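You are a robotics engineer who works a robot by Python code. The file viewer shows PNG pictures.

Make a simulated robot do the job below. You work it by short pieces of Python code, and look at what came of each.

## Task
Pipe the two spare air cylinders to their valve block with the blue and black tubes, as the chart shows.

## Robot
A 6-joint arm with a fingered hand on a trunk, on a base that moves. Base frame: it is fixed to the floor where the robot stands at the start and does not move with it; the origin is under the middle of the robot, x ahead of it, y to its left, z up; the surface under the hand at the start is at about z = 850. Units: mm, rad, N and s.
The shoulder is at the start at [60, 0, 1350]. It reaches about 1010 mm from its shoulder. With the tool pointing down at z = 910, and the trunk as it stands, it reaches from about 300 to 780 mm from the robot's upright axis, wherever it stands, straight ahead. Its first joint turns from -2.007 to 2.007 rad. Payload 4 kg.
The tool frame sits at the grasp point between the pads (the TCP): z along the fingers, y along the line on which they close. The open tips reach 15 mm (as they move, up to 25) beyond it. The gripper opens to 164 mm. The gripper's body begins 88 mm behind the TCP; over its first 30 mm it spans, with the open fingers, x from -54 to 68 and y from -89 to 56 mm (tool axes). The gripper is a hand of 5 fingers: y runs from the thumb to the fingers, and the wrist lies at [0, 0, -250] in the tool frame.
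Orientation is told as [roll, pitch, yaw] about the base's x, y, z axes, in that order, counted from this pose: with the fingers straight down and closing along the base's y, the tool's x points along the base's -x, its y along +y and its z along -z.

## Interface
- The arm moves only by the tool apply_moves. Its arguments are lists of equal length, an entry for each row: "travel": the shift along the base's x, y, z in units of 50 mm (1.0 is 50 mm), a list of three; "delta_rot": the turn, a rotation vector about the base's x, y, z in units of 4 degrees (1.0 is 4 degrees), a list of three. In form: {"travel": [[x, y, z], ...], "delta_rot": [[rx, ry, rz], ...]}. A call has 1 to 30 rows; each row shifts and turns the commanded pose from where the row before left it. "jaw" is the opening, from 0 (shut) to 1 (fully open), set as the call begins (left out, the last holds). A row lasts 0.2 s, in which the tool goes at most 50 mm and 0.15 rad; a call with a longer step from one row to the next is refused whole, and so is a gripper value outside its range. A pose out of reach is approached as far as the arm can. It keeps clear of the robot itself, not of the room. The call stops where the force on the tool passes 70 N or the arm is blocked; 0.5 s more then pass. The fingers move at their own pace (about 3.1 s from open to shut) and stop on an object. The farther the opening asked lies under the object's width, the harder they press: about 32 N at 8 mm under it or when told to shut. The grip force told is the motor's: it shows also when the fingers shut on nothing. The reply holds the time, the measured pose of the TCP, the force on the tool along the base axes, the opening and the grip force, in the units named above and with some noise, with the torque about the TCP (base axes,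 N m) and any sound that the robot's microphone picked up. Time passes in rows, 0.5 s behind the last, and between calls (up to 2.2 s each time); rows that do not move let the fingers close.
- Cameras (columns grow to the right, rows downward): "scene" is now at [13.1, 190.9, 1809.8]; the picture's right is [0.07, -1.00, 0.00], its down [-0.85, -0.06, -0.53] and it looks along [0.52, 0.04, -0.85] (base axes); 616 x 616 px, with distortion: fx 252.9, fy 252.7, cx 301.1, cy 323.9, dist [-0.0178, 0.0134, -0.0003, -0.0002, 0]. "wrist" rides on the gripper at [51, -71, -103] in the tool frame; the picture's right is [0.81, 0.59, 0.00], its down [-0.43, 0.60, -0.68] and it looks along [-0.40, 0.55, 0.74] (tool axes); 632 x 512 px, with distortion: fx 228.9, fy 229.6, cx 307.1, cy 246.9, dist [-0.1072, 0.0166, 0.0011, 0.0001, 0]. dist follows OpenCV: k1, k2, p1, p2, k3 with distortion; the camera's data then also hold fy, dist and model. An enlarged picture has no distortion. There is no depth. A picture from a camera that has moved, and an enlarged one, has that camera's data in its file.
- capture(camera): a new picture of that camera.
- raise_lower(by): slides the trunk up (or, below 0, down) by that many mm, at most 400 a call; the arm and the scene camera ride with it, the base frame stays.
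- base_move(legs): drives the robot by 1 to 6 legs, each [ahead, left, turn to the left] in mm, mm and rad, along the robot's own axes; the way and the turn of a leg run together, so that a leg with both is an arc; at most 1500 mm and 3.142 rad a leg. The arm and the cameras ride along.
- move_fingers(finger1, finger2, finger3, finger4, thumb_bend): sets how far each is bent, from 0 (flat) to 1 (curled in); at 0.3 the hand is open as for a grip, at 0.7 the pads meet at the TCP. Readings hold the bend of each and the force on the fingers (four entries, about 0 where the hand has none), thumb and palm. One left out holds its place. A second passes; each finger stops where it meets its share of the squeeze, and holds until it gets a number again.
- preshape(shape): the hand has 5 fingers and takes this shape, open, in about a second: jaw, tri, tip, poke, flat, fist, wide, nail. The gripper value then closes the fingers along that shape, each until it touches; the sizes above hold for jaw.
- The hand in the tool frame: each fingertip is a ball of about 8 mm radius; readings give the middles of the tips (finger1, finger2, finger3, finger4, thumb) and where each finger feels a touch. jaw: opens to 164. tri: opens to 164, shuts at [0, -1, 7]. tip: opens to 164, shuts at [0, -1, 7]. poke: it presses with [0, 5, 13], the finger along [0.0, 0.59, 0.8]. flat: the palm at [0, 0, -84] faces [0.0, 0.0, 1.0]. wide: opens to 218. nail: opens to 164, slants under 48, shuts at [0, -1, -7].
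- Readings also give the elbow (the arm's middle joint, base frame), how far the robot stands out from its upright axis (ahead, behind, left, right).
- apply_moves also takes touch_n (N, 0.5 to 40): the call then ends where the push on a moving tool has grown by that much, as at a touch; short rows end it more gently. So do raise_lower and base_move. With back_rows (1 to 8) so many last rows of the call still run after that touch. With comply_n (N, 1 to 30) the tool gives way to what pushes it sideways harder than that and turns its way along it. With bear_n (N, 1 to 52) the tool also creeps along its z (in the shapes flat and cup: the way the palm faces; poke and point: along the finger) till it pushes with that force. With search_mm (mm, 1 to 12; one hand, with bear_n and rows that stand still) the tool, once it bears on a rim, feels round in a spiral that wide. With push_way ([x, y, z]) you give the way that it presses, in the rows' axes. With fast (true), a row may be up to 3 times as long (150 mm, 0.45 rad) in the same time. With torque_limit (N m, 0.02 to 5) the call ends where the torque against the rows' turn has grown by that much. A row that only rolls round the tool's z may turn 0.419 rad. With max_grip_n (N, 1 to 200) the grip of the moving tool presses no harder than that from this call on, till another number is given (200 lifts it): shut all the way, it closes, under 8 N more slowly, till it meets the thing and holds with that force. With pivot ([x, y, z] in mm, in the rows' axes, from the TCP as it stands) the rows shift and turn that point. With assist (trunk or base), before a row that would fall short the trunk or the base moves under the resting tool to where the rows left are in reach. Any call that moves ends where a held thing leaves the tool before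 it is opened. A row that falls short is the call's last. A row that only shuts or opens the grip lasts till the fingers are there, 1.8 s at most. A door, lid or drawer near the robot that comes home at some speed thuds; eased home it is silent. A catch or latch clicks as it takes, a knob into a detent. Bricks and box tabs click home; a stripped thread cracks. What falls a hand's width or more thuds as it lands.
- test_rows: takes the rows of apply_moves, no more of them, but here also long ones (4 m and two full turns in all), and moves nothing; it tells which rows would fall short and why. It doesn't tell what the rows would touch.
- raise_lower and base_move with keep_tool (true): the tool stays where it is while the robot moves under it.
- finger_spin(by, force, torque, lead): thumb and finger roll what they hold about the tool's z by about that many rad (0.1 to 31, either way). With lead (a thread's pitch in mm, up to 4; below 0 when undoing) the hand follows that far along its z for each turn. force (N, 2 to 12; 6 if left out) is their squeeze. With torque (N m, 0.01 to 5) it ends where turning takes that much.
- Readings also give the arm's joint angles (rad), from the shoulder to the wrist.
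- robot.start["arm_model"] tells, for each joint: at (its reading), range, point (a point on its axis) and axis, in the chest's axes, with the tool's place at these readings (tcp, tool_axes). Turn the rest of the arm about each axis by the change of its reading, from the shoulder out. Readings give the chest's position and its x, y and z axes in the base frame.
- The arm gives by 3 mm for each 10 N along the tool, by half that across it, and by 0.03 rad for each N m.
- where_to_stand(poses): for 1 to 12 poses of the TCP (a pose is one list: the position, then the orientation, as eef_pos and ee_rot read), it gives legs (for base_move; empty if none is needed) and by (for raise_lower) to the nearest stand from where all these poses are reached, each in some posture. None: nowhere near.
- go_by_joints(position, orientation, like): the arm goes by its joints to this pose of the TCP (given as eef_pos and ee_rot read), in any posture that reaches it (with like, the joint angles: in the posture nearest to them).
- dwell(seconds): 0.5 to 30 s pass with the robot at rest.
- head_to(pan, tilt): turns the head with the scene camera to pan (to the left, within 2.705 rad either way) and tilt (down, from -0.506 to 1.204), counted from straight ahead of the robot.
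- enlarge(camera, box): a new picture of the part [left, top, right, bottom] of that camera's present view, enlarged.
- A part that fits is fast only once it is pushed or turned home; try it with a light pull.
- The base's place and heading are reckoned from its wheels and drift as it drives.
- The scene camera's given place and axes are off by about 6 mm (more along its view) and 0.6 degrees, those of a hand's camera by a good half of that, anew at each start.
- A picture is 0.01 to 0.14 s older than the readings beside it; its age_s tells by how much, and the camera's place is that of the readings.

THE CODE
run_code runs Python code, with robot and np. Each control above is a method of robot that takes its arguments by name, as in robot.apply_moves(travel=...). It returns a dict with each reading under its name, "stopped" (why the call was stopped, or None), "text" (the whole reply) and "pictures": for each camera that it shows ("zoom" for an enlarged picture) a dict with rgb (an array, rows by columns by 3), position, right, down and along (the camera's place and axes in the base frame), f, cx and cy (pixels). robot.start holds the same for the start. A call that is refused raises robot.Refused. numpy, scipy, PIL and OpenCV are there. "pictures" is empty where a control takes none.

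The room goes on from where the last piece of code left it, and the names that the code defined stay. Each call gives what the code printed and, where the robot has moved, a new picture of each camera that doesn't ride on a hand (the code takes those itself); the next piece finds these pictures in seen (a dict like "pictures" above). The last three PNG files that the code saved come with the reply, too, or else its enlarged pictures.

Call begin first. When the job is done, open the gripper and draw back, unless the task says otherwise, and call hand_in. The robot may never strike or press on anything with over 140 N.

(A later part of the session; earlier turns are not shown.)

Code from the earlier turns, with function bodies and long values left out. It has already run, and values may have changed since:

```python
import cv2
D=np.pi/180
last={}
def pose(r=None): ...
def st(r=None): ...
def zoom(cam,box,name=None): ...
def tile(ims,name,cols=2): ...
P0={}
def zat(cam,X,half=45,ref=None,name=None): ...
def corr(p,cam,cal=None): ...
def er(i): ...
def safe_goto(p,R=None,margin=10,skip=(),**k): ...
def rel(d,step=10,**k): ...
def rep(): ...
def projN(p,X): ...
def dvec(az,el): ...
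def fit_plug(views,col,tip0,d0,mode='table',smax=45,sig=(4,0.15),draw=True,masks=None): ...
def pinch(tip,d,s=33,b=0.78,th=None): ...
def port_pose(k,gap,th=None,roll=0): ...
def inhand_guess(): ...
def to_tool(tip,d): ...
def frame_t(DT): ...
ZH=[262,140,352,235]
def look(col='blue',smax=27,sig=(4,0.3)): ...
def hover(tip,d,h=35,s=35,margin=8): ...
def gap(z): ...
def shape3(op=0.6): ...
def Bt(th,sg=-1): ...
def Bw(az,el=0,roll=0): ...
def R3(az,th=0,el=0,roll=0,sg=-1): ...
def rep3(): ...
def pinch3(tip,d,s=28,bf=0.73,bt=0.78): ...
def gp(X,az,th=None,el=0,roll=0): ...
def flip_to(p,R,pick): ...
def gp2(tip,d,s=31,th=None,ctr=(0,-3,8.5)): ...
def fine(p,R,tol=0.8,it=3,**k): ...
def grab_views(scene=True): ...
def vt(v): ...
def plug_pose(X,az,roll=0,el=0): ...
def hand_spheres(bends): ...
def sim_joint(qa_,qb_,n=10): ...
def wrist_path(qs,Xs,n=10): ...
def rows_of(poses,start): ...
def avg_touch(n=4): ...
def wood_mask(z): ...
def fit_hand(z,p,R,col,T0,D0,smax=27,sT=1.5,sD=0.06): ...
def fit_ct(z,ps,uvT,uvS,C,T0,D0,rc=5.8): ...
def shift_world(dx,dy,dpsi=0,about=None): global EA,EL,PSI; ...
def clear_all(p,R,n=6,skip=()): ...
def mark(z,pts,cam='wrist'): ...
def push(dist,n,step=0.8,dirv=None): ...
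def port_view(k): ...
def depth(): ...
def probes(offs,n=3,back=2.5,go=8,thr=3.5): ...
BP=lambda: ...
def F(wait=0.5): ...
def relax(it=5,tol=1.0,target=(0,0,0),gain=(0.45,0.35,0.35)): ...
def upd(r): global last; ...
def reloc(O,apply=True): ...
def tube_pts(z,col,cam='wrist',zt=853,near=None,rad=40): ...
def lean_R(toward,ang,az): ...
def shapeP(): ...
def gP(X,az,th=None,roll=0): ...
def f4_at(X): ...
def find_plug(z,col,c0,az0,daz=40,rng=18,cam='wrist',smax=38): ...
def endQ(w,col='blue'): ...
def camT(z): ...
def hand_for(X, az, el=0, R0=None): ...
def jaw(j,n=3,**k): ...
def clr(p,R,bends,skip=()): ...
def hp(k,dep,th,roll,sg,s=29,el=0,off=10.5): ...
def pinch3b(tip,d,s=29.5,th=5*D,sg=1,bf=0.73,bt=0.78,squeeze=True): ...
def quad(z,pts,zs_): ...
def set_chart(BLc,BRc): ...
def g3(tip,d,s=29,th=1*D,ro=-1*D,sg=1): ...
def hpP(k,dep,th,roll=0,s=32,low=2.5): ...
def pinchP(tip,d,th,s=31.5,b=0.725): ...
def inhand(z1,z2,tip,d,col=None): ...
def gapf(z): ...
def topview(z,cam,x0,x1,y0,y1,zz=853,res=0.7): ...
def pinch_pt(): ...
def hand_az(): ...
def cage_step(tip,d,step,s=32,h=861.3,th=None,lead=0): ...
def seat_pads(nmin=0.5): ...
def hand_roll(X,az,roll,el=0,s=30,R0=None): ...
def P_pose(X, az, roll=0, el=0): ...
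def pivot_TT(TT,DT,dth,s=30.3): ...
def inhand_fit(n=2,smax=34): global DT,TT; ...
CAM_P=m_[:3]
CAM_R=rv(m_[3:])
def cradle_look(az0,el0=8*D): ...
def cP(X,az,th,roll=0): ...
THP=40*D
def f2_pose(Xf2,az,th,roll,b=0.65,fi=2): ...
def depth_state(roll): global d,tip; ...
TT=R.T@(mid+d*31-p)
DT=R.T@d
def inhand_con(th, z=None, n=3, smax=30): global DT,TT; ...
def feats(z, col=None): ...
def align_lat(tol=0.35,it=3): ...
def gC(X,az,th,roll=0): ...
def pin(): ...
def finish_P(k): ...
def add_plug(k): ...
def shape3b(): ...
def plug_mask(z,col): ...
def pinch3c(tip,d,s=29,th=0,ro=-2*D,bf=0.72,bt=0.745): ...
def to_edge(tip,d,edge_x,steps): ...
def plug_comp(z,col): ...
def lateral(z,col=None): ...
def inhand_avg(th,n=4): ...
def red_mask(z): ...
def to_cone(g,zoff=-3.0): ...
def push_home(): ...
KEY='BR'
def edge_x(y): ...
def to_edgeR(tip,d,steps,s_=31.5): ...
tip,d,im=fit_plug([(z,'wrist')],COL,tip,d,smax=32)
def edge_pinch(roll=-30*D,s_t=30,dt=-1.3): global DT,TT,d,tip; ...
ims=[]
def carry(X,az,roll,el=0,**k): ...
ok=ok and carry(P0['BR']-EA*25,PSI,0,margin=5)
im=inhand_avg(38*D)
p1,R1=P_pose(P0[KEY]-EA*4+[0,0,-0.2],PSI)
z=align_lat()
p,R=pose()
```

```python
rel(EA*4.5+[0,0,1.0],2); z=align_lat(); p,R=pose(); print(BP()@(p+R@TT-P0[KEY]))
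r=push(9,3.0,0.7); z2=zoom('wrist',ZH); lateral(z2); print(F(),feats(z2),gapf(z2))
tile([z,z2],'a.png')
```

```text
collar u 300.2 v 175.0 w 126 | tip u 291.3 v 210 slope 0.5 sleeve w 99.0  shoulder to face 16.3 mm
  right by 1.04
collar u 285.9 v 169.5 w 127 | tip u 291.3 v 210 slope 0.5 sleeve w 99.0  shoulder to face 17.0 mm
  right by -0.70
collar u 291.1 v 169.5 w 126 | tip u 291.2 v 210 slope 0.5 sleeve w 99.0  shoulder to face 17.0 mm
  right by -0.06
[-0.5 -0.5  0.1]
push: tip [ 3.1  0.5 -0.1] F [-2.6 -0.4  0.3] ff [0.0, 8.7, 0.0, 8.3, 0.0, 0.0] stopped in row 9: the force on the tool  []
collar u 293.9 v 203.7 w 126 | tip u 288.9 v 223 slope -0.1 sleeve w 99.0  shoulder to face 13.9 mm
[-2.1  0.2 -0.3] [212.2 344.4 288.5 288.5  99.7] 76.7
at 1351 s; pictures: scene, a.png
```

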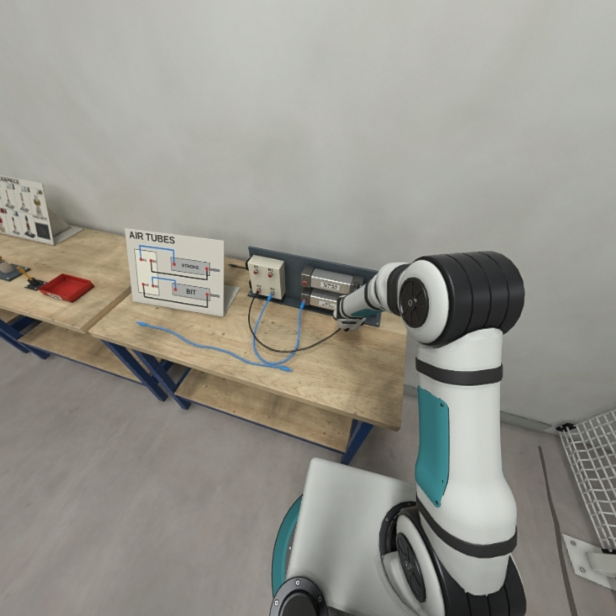

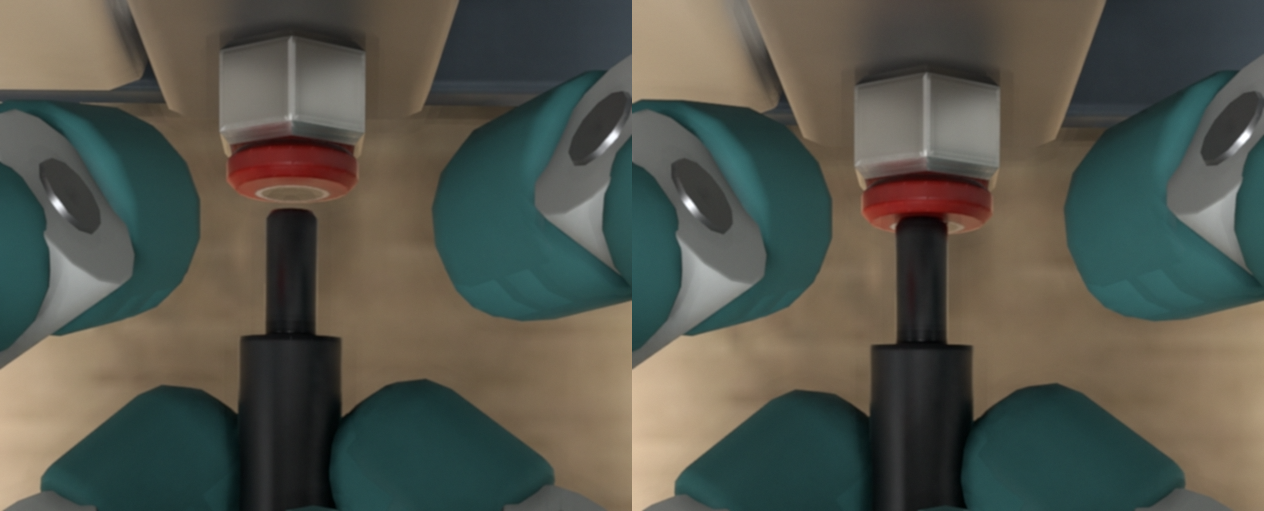

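```python
rel(-EA*3.2,1.1); z=zoom('wrist',ZH); lateral(z); print(feats(z),gapf(z),F())
p,R=pose(); print(BP()@(p+R@TT-P0[KEY]))
def model_len(th):
    # predicted feats length for a pitch th, keeping the contact mid
    c=corr(z,'wrist'); cp,A=camT(z); Rn=A@CAM_R.T; pn=cp-Rn@CAM_P
    mid=np.mean([last['touch'][1],last['touch'][3]],0); Fw=-er(3); dd=Fw*np.cos(th)+np.array([0,0,np.sin(th)]); up=Fw*np.sin(th)-np.array([0,0,np.cos(th)])
    out=[]
    for s in (30,):
        t=mid+dd*s; P=np.array([t+up*2.4,t-dd*14+up*4.2]); uv=projN(c,pn+P@Rn.T); out.append((uv[:,1],uv[1,1]-uv[0,1]))
    return out
for th in (28,32,36,40,44): print(th,model_len(th*D))
tile([z],'a.png')
```

```text
collar u 297.2 v 179.5 w 126 | tip u 291.8 v 212 slope 0.6 sleeve w 99.0  shoulder to face 15.9 mm
[209.8 336.9 291.5 290.   99.2] 77.0 [-0.3 -0.3 -0.4]
[ 0.5  1.2 -0.1]
28 [(array([216.9, 349.8]), np.float64(132.85148122655056))]
32 [(array([216.6, 346.6]), np.float64(130.06923366364975))]
36 [(array([217.6, 344.3]), np.float64(126.66291129185595))]
40 [(array([219.9, 342.6]), np.float64(122.69615474437694))]
44 [(array([223.5, 341.7]), np.float64(118.23155164049933))]
at 1353 s; pictures: scene, a.png
```

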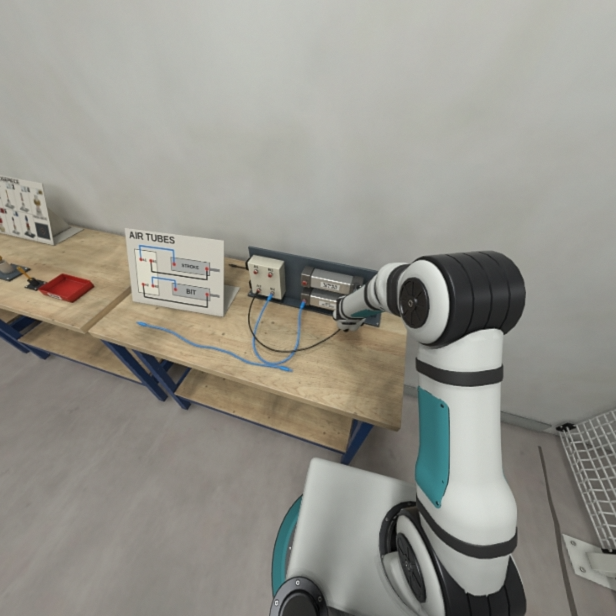

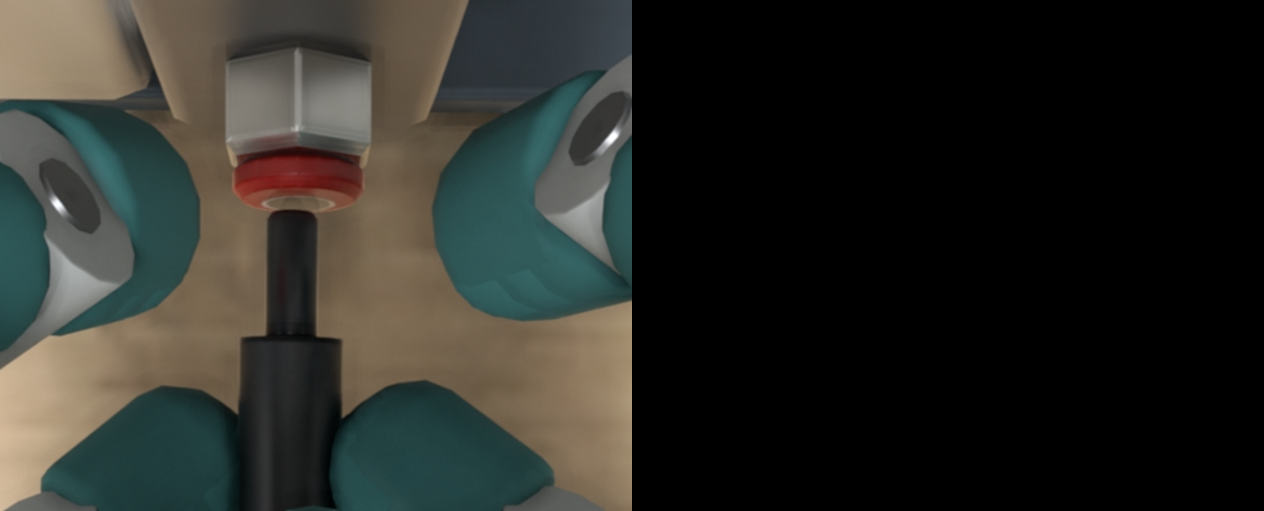

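```python
rel(np.array([0,0,-2.4])-EL*0.6,1.3); z=align_lat(); p,R=pose(); print(BP()@(p+R@TT-P0[KEY]))
r=push(9,3.0,0.7); z2=zoom('wrist',ZH); lateral(z2); print(F(),feats(z2),gapf(z2))
tile([z,z2],'a.png')
```

```text
collar u 292.0 v 173.5 w 129 | tip u 291.6 v 216 slope 0.5 sleeve w 99.0  shoulder to face 16.6 mm
  right by -0.00
[-0.4  1.  -2.1]
push: tip [ 7.1  1.7 -3.7] F [-0.2 -0.2  0.3] ff [0.0, 8.2, 0.0, 7.9, 0.0, 0.1] stopped in row 13: the force on the tool []
collar u 294.5 v 233.5 w 127 | tip u 294.2 v 257 slope 1.5 sleeve w 99.5  shoulder to face 9.9 mm
[-0.6  0.3  0.2] [247.2 340.5 294.  291.   99.5] 76.6
at 1357 s; pictures: scene, a.png
```

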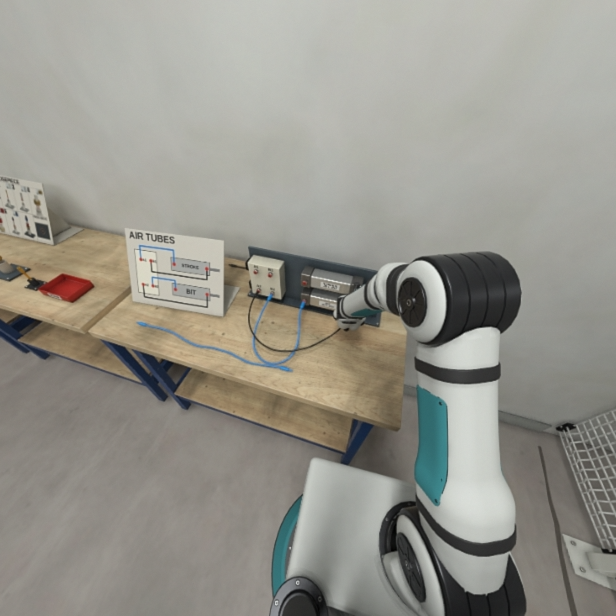

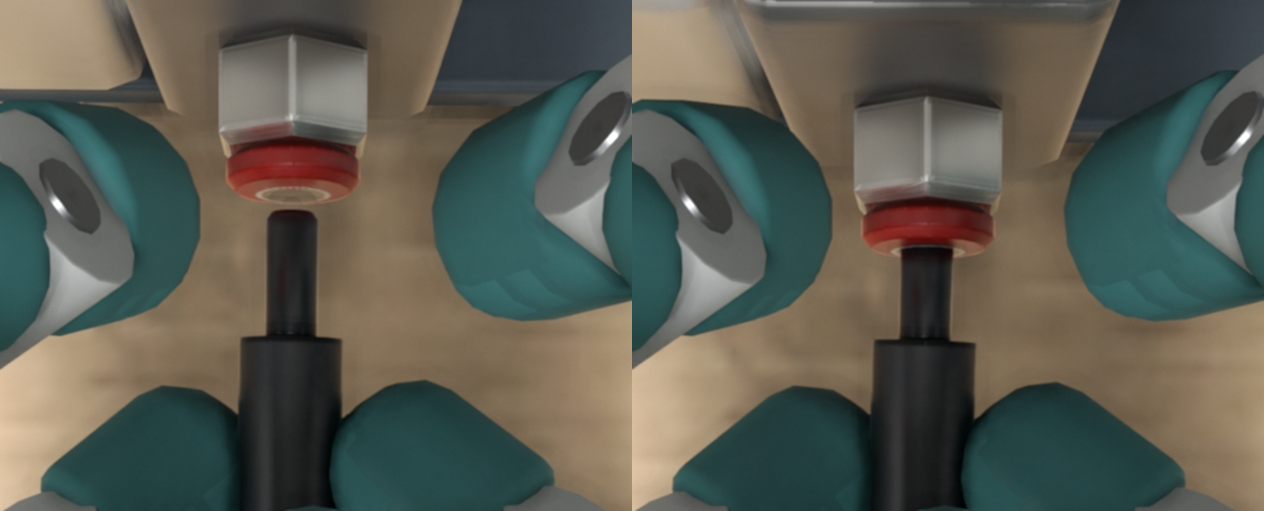

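```python
ims=[]
for i in range(3):
    r=push(3.6,6,0.6,dirv=EA+np.array([0,0,0.1])); z2=zoom('wrist',ZH); lateral(z2); f=F(); print(f,gapf(z2)); ims.append(z2)
    if GAPMM<7.4 or f[0]<-6: break
tile(ims,'a.png')
```

```text
push: tip [ 8.1  0.9 -3. ] F [-5.6  0.  -0.8] ff [0.0, 9.7, 0.0, 9.2, 0.0, 0.0]  []
collar u 292.9 v 252.0 w 126 | tip u 293.0 v 272 slope 1.2 sleeve w 100.0  shoulder to face 9.2 mm
[-5.2 -0.5 -0.5] 76.6
push: tip [11.3  1.8 -2.4] F [-5.4 -0.5  0.3] ff [0.1, 9.4, 0.0, 9.2, 0.0, 0.1]  []
collar u 295.2 v 284.5 w 126 | tip u 294.4 v 304 slope 1.9 sleeve w 100.0  shoulder to face 5.9 mm
[-6.5 -0.4  0.2] 76.4
at 1361 s; pictures: scene, a.png
```

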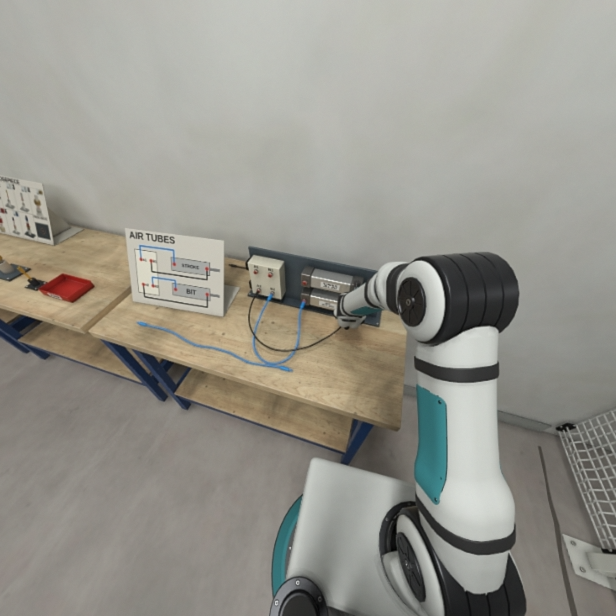

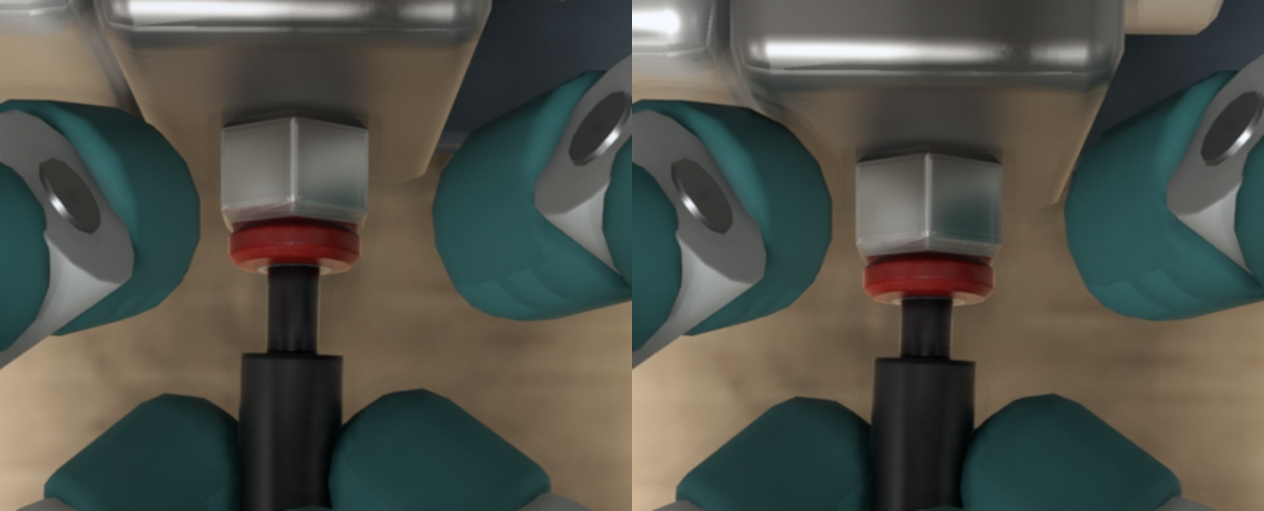

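```python
P0['BR']=P0['BR']+EA*2.0+EL*1.0
ims=to_cone(6.0)
tile(ims,'a.png')
```

```text
F [-6.3 -0.6  0.1] depth 9.4
F [-2.5  0.7 -0.7] depth 7.8
F [ 1.4  0.6 -0.6] depth 7.1
F [ 0.9 -0.6 -0.3] depth 6.8
pinch [-23.3   0.9  -0.3]
pads [-36.9  -2.1  -4.5] [ 0.2  0.4 -0.5] [-0.414, 0.581, 0.0, 1.963, -1.85, 0.337, -1.527]
at 1368 s; pictures: scene, a.png
```

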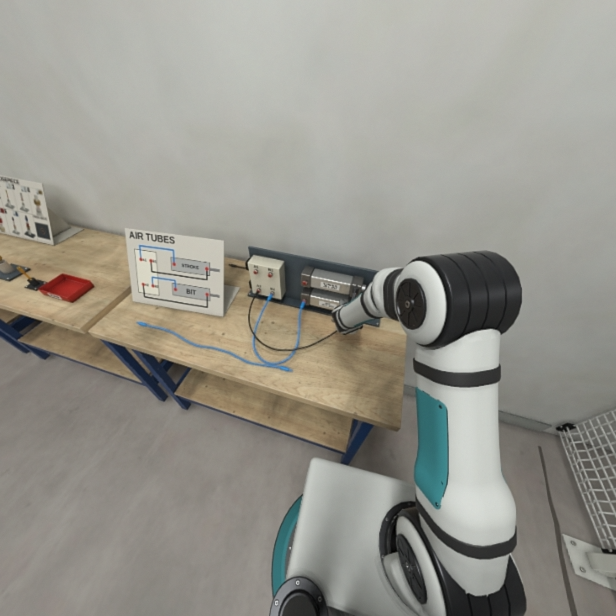

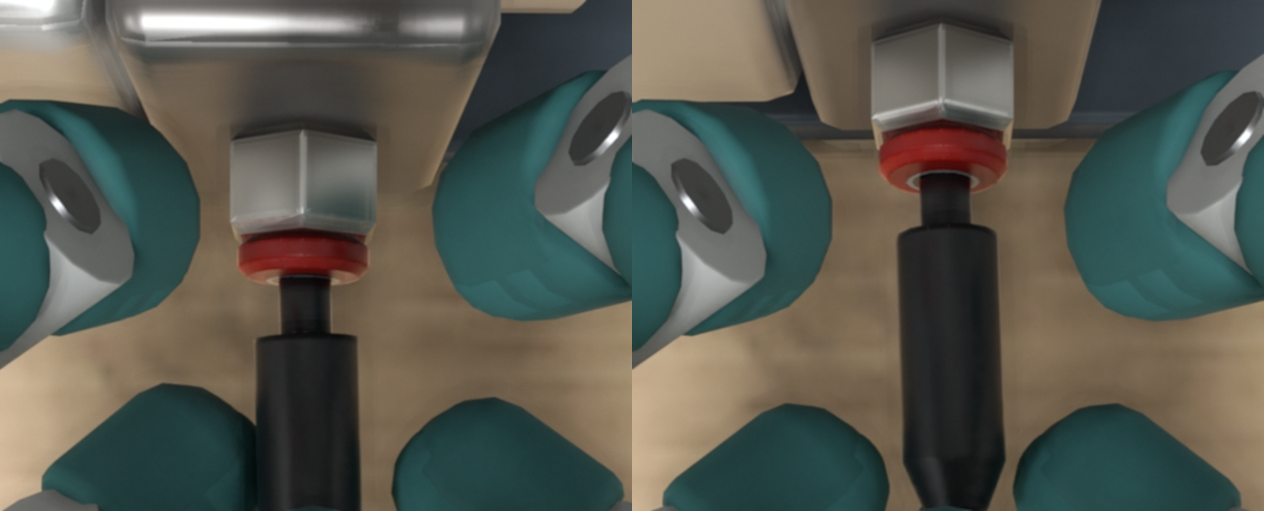

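```python
rel([0,0,-1.3],1.3); print(BP()@(pinch_pt()-P0[KEY]))
upd(robot.move_fingers(finger2=0.76,finger4=0.76)); print(pin(),F(),last['finger forces']); z=zoom('wrist',ZH)
snap,ims=push_home(); print(snap)
tile([cv2.resize(z['rgb'],None,fx=0.6,fy=0.6)]+ims,'a.png',3)
```

```text
[-36.8  -1.3  -4.5]
[-34.7  -0.8   1.1] [-3.3  0.1 -0. ] [0.0, 7.3, 0.0, 7.5, 0.0, 0.0]
push: tip [-3.8  1.8  1.7] F [-7.5  0.5  0.3] ff [0.1, 9.5, 0.0, 9.5, 0.1, 0.1]  []
  F [-7.4 -0.4 -0.2] [0.1, 9.5, 0.0, 9.4, 0.1, 0.0] pinch [-34.1  -1.7  -0.6]
push: tip [-2.8  1.4  1.7] F [-10.2  -0.5   0.7] ff [0.0, 10.8, 0.0, 10.8, 0.0, 0.1]  []
  F [-10.8  -0.5   0.1] [0.0, 10.9, 0.0, 10.8, 0.0, 0.0] pinch [-34.4  -3.2  -0.5]
push: tip [0.1 2.6 1.4] F [-12.2   0.1   0.2] ff [0.0, 11.1, 0.0, 11.1, 0.1, 0.0]  []
  F [-12.6   0.3  -0.2] [0.0, 10.6, 0.0, 10.7, 0.1, 0.0] pinch [-32.4  -1.   -1.6]
push: tip [6.3 2.5 0.9] F [-9.2  0.7 -5.9] ff [0.1, 7.2, 0.0, 8.4, 0.0, 0.0]  []
  F [-8.1  1.2 -5.7] [0.0, 7.3, 0.0, 8.4, 0.0, 0.0] pinch [-28.7  -2.1  -0.7]
push: tip [ 9.4  2.8 -0.4] F [-6.9  0.9 -6.9] ff [0.0, 6.7, 0.1, 7.3, 0.0, 0.0]  []
  F [-8.   1.4 -7.5] [0.0, 6.5, 0.0, 7.2, 0.0, 0.1] pinch [-26.1  -1.9  -1.7]
push: tip [12.   4.1 -2.1] F [-7.9 -0.2 -3. ] ff [0.1, 6.8, 0.0, 7.3, 0.0, 0.0]  []
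  F [-8.3  1.  -3.4] [0.0, 6.8, 0.0, 7.3, 0.0, 0.1] pinch [-23.9  -0.8  -2.9]
push: tip [14.8  3.7 -3.8] F [-13.7  -0.5  -3. ] ff [5.2, 7.0, 0.1, 7.7, 0.7, 0.1]  []
  F [-13.1  -0.4  -3.2] [5.1, 7.0, 0.1, 7.7, 0.8, 0.0] pinch [-21.4  -0.4  -5. ]
push: tip [14.6  4.7 -5.5] F [-7.4  0.1  0.1] ff [2.5, 0.1, 0.0, 6.7, 0.3, 0.1] stopped in row 7: the force on the tool  []
  F [-7.4  0.1 -1.1] [5.5, 0.1, 0.1, 7.0, 1.1, 0.1] pinch None
False
at 1390 s; pictures: scene, a.png
```

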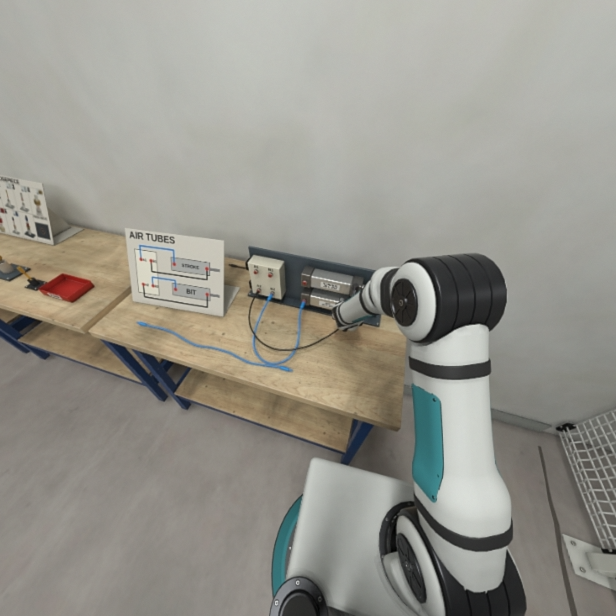

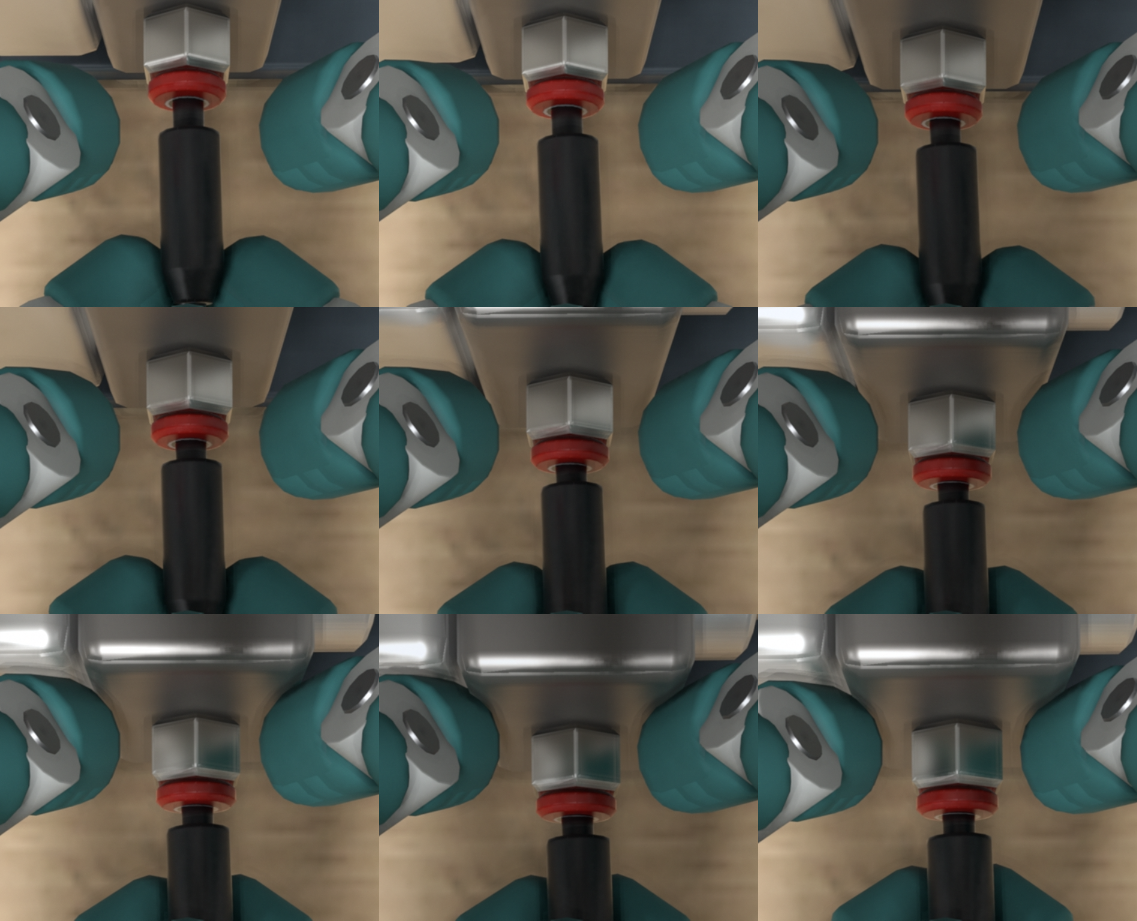

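```python
rel(-EA*3,1.5); upd(robot.move_fingers(finger2=0.66,finger4=0.66)); print(F(),last['finger forces'],BP()@(pinch_pt()-P0[KEY]))
z0=zoom('wrist',ZH)
e=BP()@(pinch_pt()-P0[KEY]); rel(BP().T@np.array([-8,0,3]),2)
e=BP()@(pinch_pt()-P0[KEY]); rel(BP().T@(np.array([-34.6,-1.5,-3.2])-e),1.5); print(BP()@(pinch_pt()-P0[KEY]),F(),last['bend'])
z=zoom('wrist',ZH); lateral(z)
tile([z0,z],'a.png')
```

```text
[-3. -1.  1.] [1.3, 0.1, 0.0, 0.0, 0.0, 0.1] [-19.2   0.8 -12.4]
[-34.4  -0.   -3.4] [-0.2 -0.  -0.3] [0.57, 0.66, 1.0, 0.66, 0.57]
collar u 317.3 v 175.0 w 124 | tip u 319.2 v 199 slope -1.4 sleeve w 99.0  shoulder to face 3.0 mm
at 1397 s; pictures: scene, a.png
```

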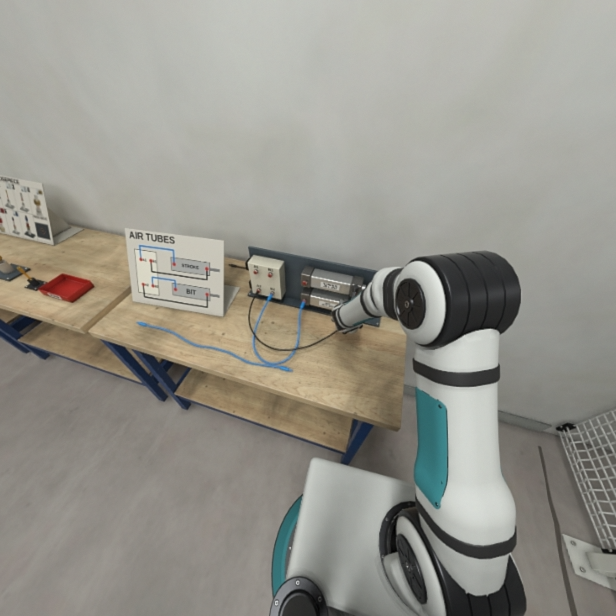

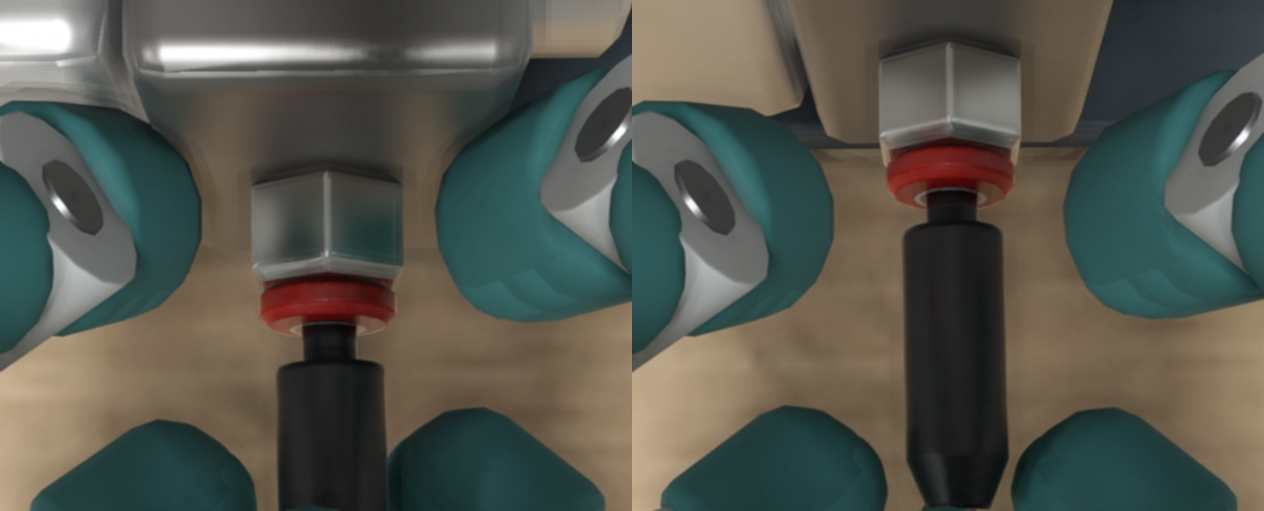

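```python
def push_home(n=6,st_=2.6,up=0.15):
    ims=[]
    for i in range(n):
        r=push(st_,6.5,0.6,dirv=EA+np.array([0,0,up])); snap='snap' in r['text']; f=F(); snap|='snap' in last['text']; z=zoom('wrist',ZH); ims.append(cv2.resize(z['rgb'],None,fx=0.6,fy=0.6)); e=pin(); print('  F',f,last['finger forces'],'pinch',e,'pads',BP()@(pinch_pt()-P0[KEY]),'gap',gapf(z))
        if snap or f[0]<-22 or e is None or abs(f[2])>4 or e[0]>-25: break
        if abs(f[1])>1.5 or abs(f[2])>1.5: rel(BP().T@np.clip(f*[0,0.35,-0.0],-1.5,1.5))
    return snap,ims
rel(-EA*0.8+[0,0,0.3],1)
upd(robot.move_fingers(finger2=0.772,finger4=0.772)); print(pin(),F(),last['finger forces'],BP()@(pinch_pt()-P0[KEY])); z=zoom('wrist',ZH)
snap,ims=push_home(); print(snap)
tile([cv2.resize(z['rgb'],None,fx=0.6,fy=0.6)]+ims,'a.png',3)
```

```text
[-33.7   0.2   0.2] [-2.7 -0.4 -0.2] [0.0, 8.3, 0.0, 7.0, 0.1, 0.0] [-35.4  -0.7  -1.7]
push: tip [-3.8  2.7  2.8] F [-6.  -1.6  0.8] ff [0.0, 9.9, 0.0, 7.9, 0.1, 0.0]  []
  F [-6.2 -0.6 -0.6] [0.0, 9.7, 0.0, 7.9, 0.0, 0.0] pinch [-34.9  -0.5   2.2] pads [-36.8  -0.5   0.5] gap 67.0
push: tip [-1.4  3.7  2. ] F [-8.6 -0.5 -0.8] ff [0.0, 10.2, 0.0, 9.9, 0.0, 0.0]  []
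  F [-8.4  0.3  0.3] [0.0, 10.3, 0.0, 9.9, 0.0, 0.0] pinch [-32.9   0.4   0. ] pads [-34.9   0.6  -1.3] gap 71.4
push: tip [-1.6  3.   2.4] F [-13.1   0.2  -0.2] ff [0.0, 11.5, 0.0, 10.7, 0.0, 0.1]  []
  F [-12.2  -0.2   0.1] [0.0, 11.5, 0.0, 10.6, 0.0, 0.1] pinch [-34.4  -0.2   0.7] pads [-36.   -0.6  -1.6] gap 77.2
push: tip [0.1 3.5 2.7] F [-15.   -0.1   0.6] ff [0.0, 12.0, 0.0, 11.5, 0.0, 0.1]  []
  F [-14.6   0.    0.1] [0.0, 12.1, 0.0, 11.6, 0.0, 0.0] pinch [-33.2   0.3   0.7] pads [-35.2   0.4  -2.3] gap 84.2
push: tip [0.8 2.4 2.9] F [-16.1  -0.1  -0.6] ff [0.1, 12.7, 0.1, 12.4, 0.0, 0.1]  []
  F [-16.6   0.2   0.2] [0.0, 12.6, 0.1, 12.4, 0.1, 0.1] pinch [-32.8  -1.5  -0.5] pads [-35.1  -0.5  -2.3] gap 88.8
push: tip [2.8 4.2 2.8] F [-19.4  -0.4  -0.1] ff [0.0, 14.0, 0.0, 13.3, 0.0, 0.1]  []
  F [-19.1  -0.2   0. ] [0.1, 13.9, 0.0, 13.3, 0.0, 0.1] pinch [-31.3   0.3  -0.9] pads [-33.3   0.4  -3.1] gap 96.2
False
at 1409 s; pictures: scene, a.png
```

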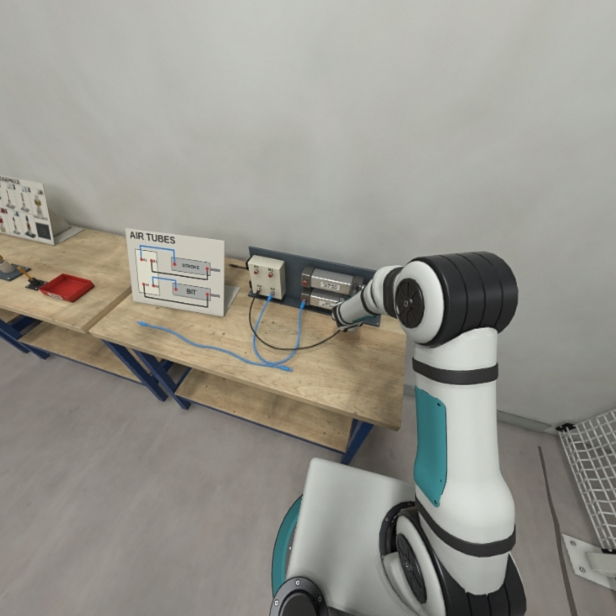

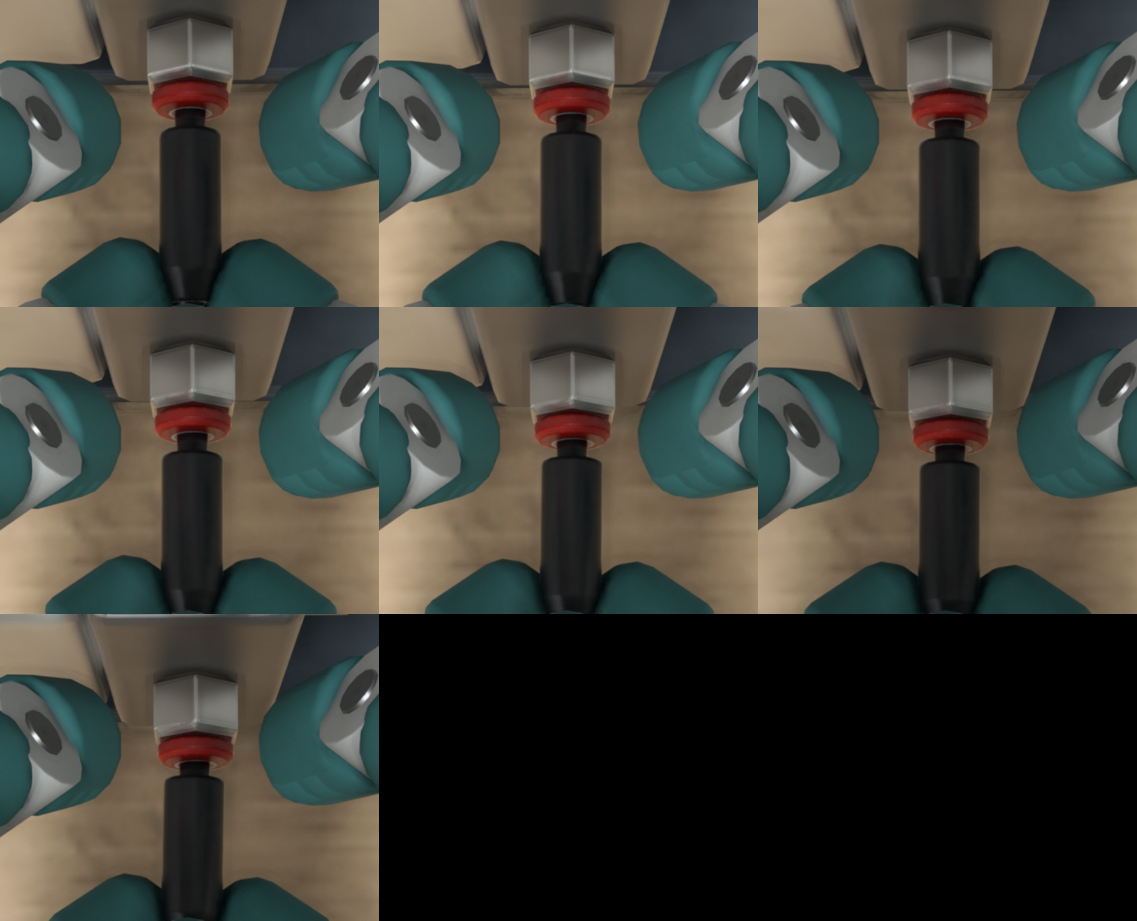

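```python
ims=[]
for i in range(3):
    r=push(2.4,6.5,0.6,dirv=EA+np.array([0,0,0.3])); snap='snap' in r['text']; f=F(); snap|='snap' in last['text']; z=zoom('wrist',ZH); ims.append(z); e=pin(); print('  F',f,last['finger forces'],'pinch',e,'pads',BP()@(pinch_pt()-P0[KEY]),'gap',gapf(z)); lateral(z)
    if snap or f[0]<-27 or e is None or abs(f[2])>4 or e[0]>-25: break
print(snap); tile(ims,'a.png')
```

```text
>> ['heard: snap']
push: tip [5.8 2.9 3.3] F [-17.5   0.3  -0.2] ff [0.1, 13.3, 0.0, 12.9, 0.0, 0.0]  ['heard: snap']
  F [-17.9  -0.4  -0.5] [0.0, 13.3, 0.0, 12.8, 0.0, 0.0] pinch [-28.6  -0.6  -0.3] pads [-30.4  -0.8  -2.6] gap 94.8
collar u 321.9 v 259.5 w 122 | tip u 322.1 v 279 slope 1.6 sleeve w 98.0  shoulder to face -0.8 mm
True
at 1411 s; pictures: scene, a.png
```

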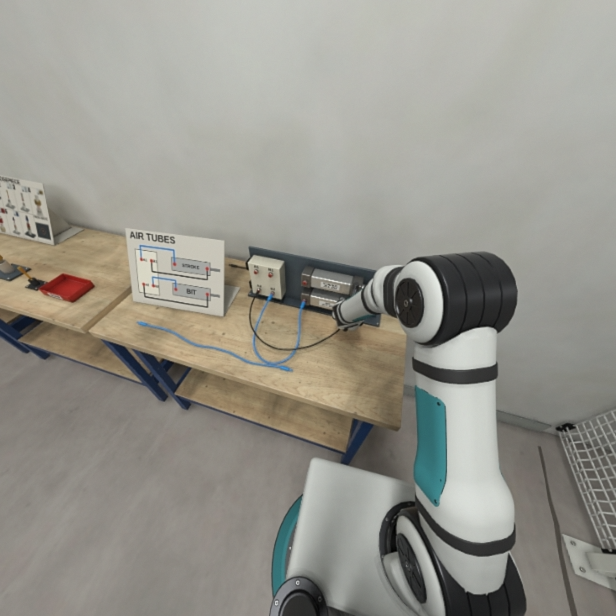

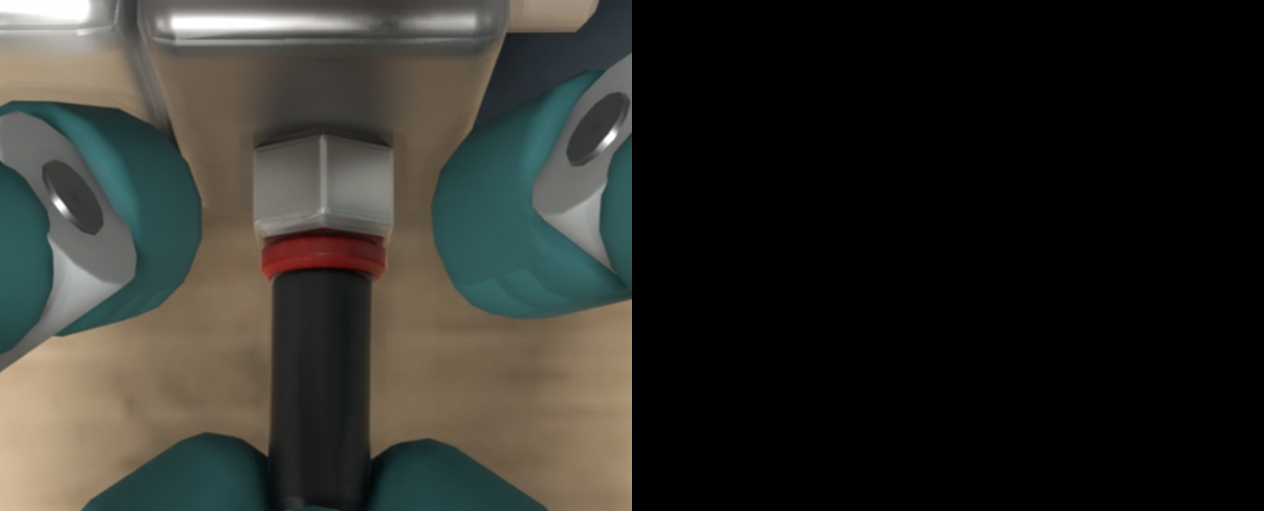

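```python
ims=finish_P(KEY); add_plug(KEY)
p,R=pose(); safe_goto(p-EA*60+[0,0,70],R,margin=3); st()
s=robot.capture(camera='scene')['pictures']['scene']
tile(ims+[robot.capture(camera='wrist')['pictures']['wrist']],'a.png')
```

```text
F [-17.7  -0.5  -0.5] depth 5.8
F [-8.7 -0.3 -2.2] depth 4.2
F [-2.2 -0.9 -3.8] depth 2.2
F [-1.7  0.1 -3. ] depth 1.5
pads [-32.7  -0.4  -3.4]
clear (2.6, 'cyl', 'f5.2')
grip [-22.3  -0.9   0.3] [-2.7  1.  -0. ] [0.1, 8.5, 0.1, 9.1, 0.0, 0.1]
pull [ 1.3 -0.6  0.3] [-22.8   0.2   2.6]
pull [ 4.9 -0.3  0.1] [-22.8  -1.    2. ]
F [ 5.2 -0.1  0.1] depth 7.7
F [ 1.8 -1.6  0.3] depth 7.6
pos [524.7, -116.2, 1034.5] rot [-0.647, 0.408, 1.984] F [-1.3, -0.5, 0.2] op 25.7 g 0.1 ff [0.1, 0.0, 0.0, 0.1, 0.0, 0.0] q [-0.513, 0.208, 0.0, 2.183, -1.347, 0.398, -1.977]
at 1430 s; pictures: scene, a.png
```

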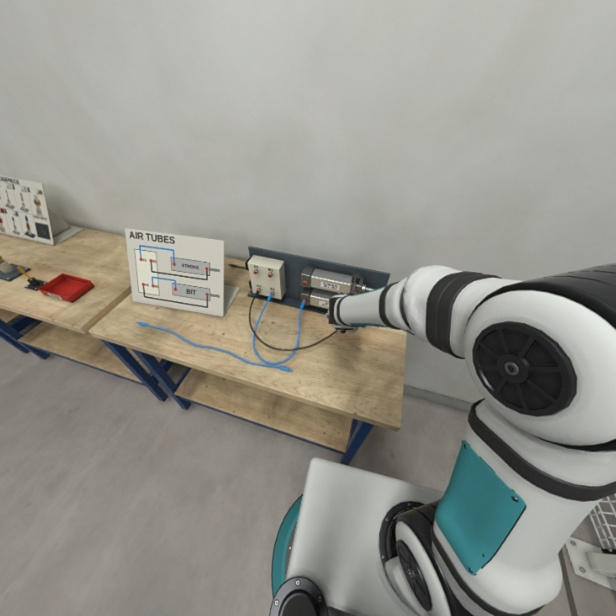

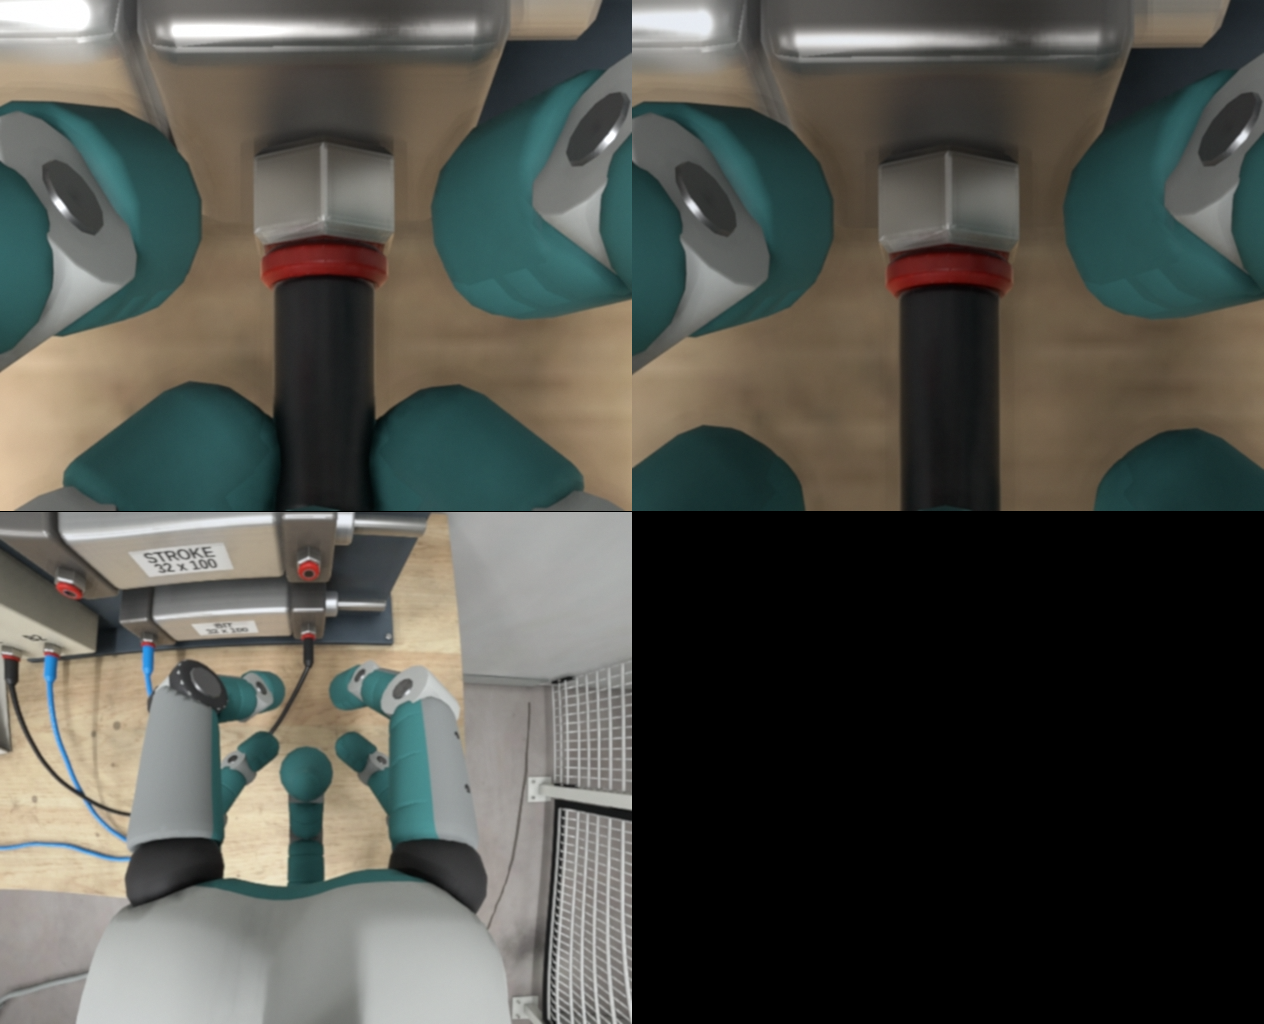

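```python
safe_goto(*gP([430,-260,1000],-50*D,THP)); st()
s=robot.capture(camera='scene')['pictures']['scene']
z=zat('scene',[420,150,853],110,s)
tv=topview(z,'scene',270,690,-200,420,res=0.7)
z2=zat('scene',[375,50,853],35,s); COL='blue'
tip,d,im=find_plug(z2,COL,[378,55,856],-100*D,daz=25,rng=24,cam='scene')
tile([tv],'a.png',1); tile([z,im[0]],'b.png')
```

```text
pos [428.4, -257.9, 1007.5] rot [-0.59, 0.381, 1.207] F [0.0, 0.5, 0.5] op 25.7 g 0.0 ff [0.1, 0.0, 0.0, 0.1, 0.0, 0.0] q [-0.48, 0.155, 0.0, 2.32, -1.035, 0.81, -1.609] 
search score 0.52 plug tip [385.5  33.  856. ] az -94.7 el -0.0 med res 0.13 n 59
at 1433 s; pictures: scene, a.png, b.png
```

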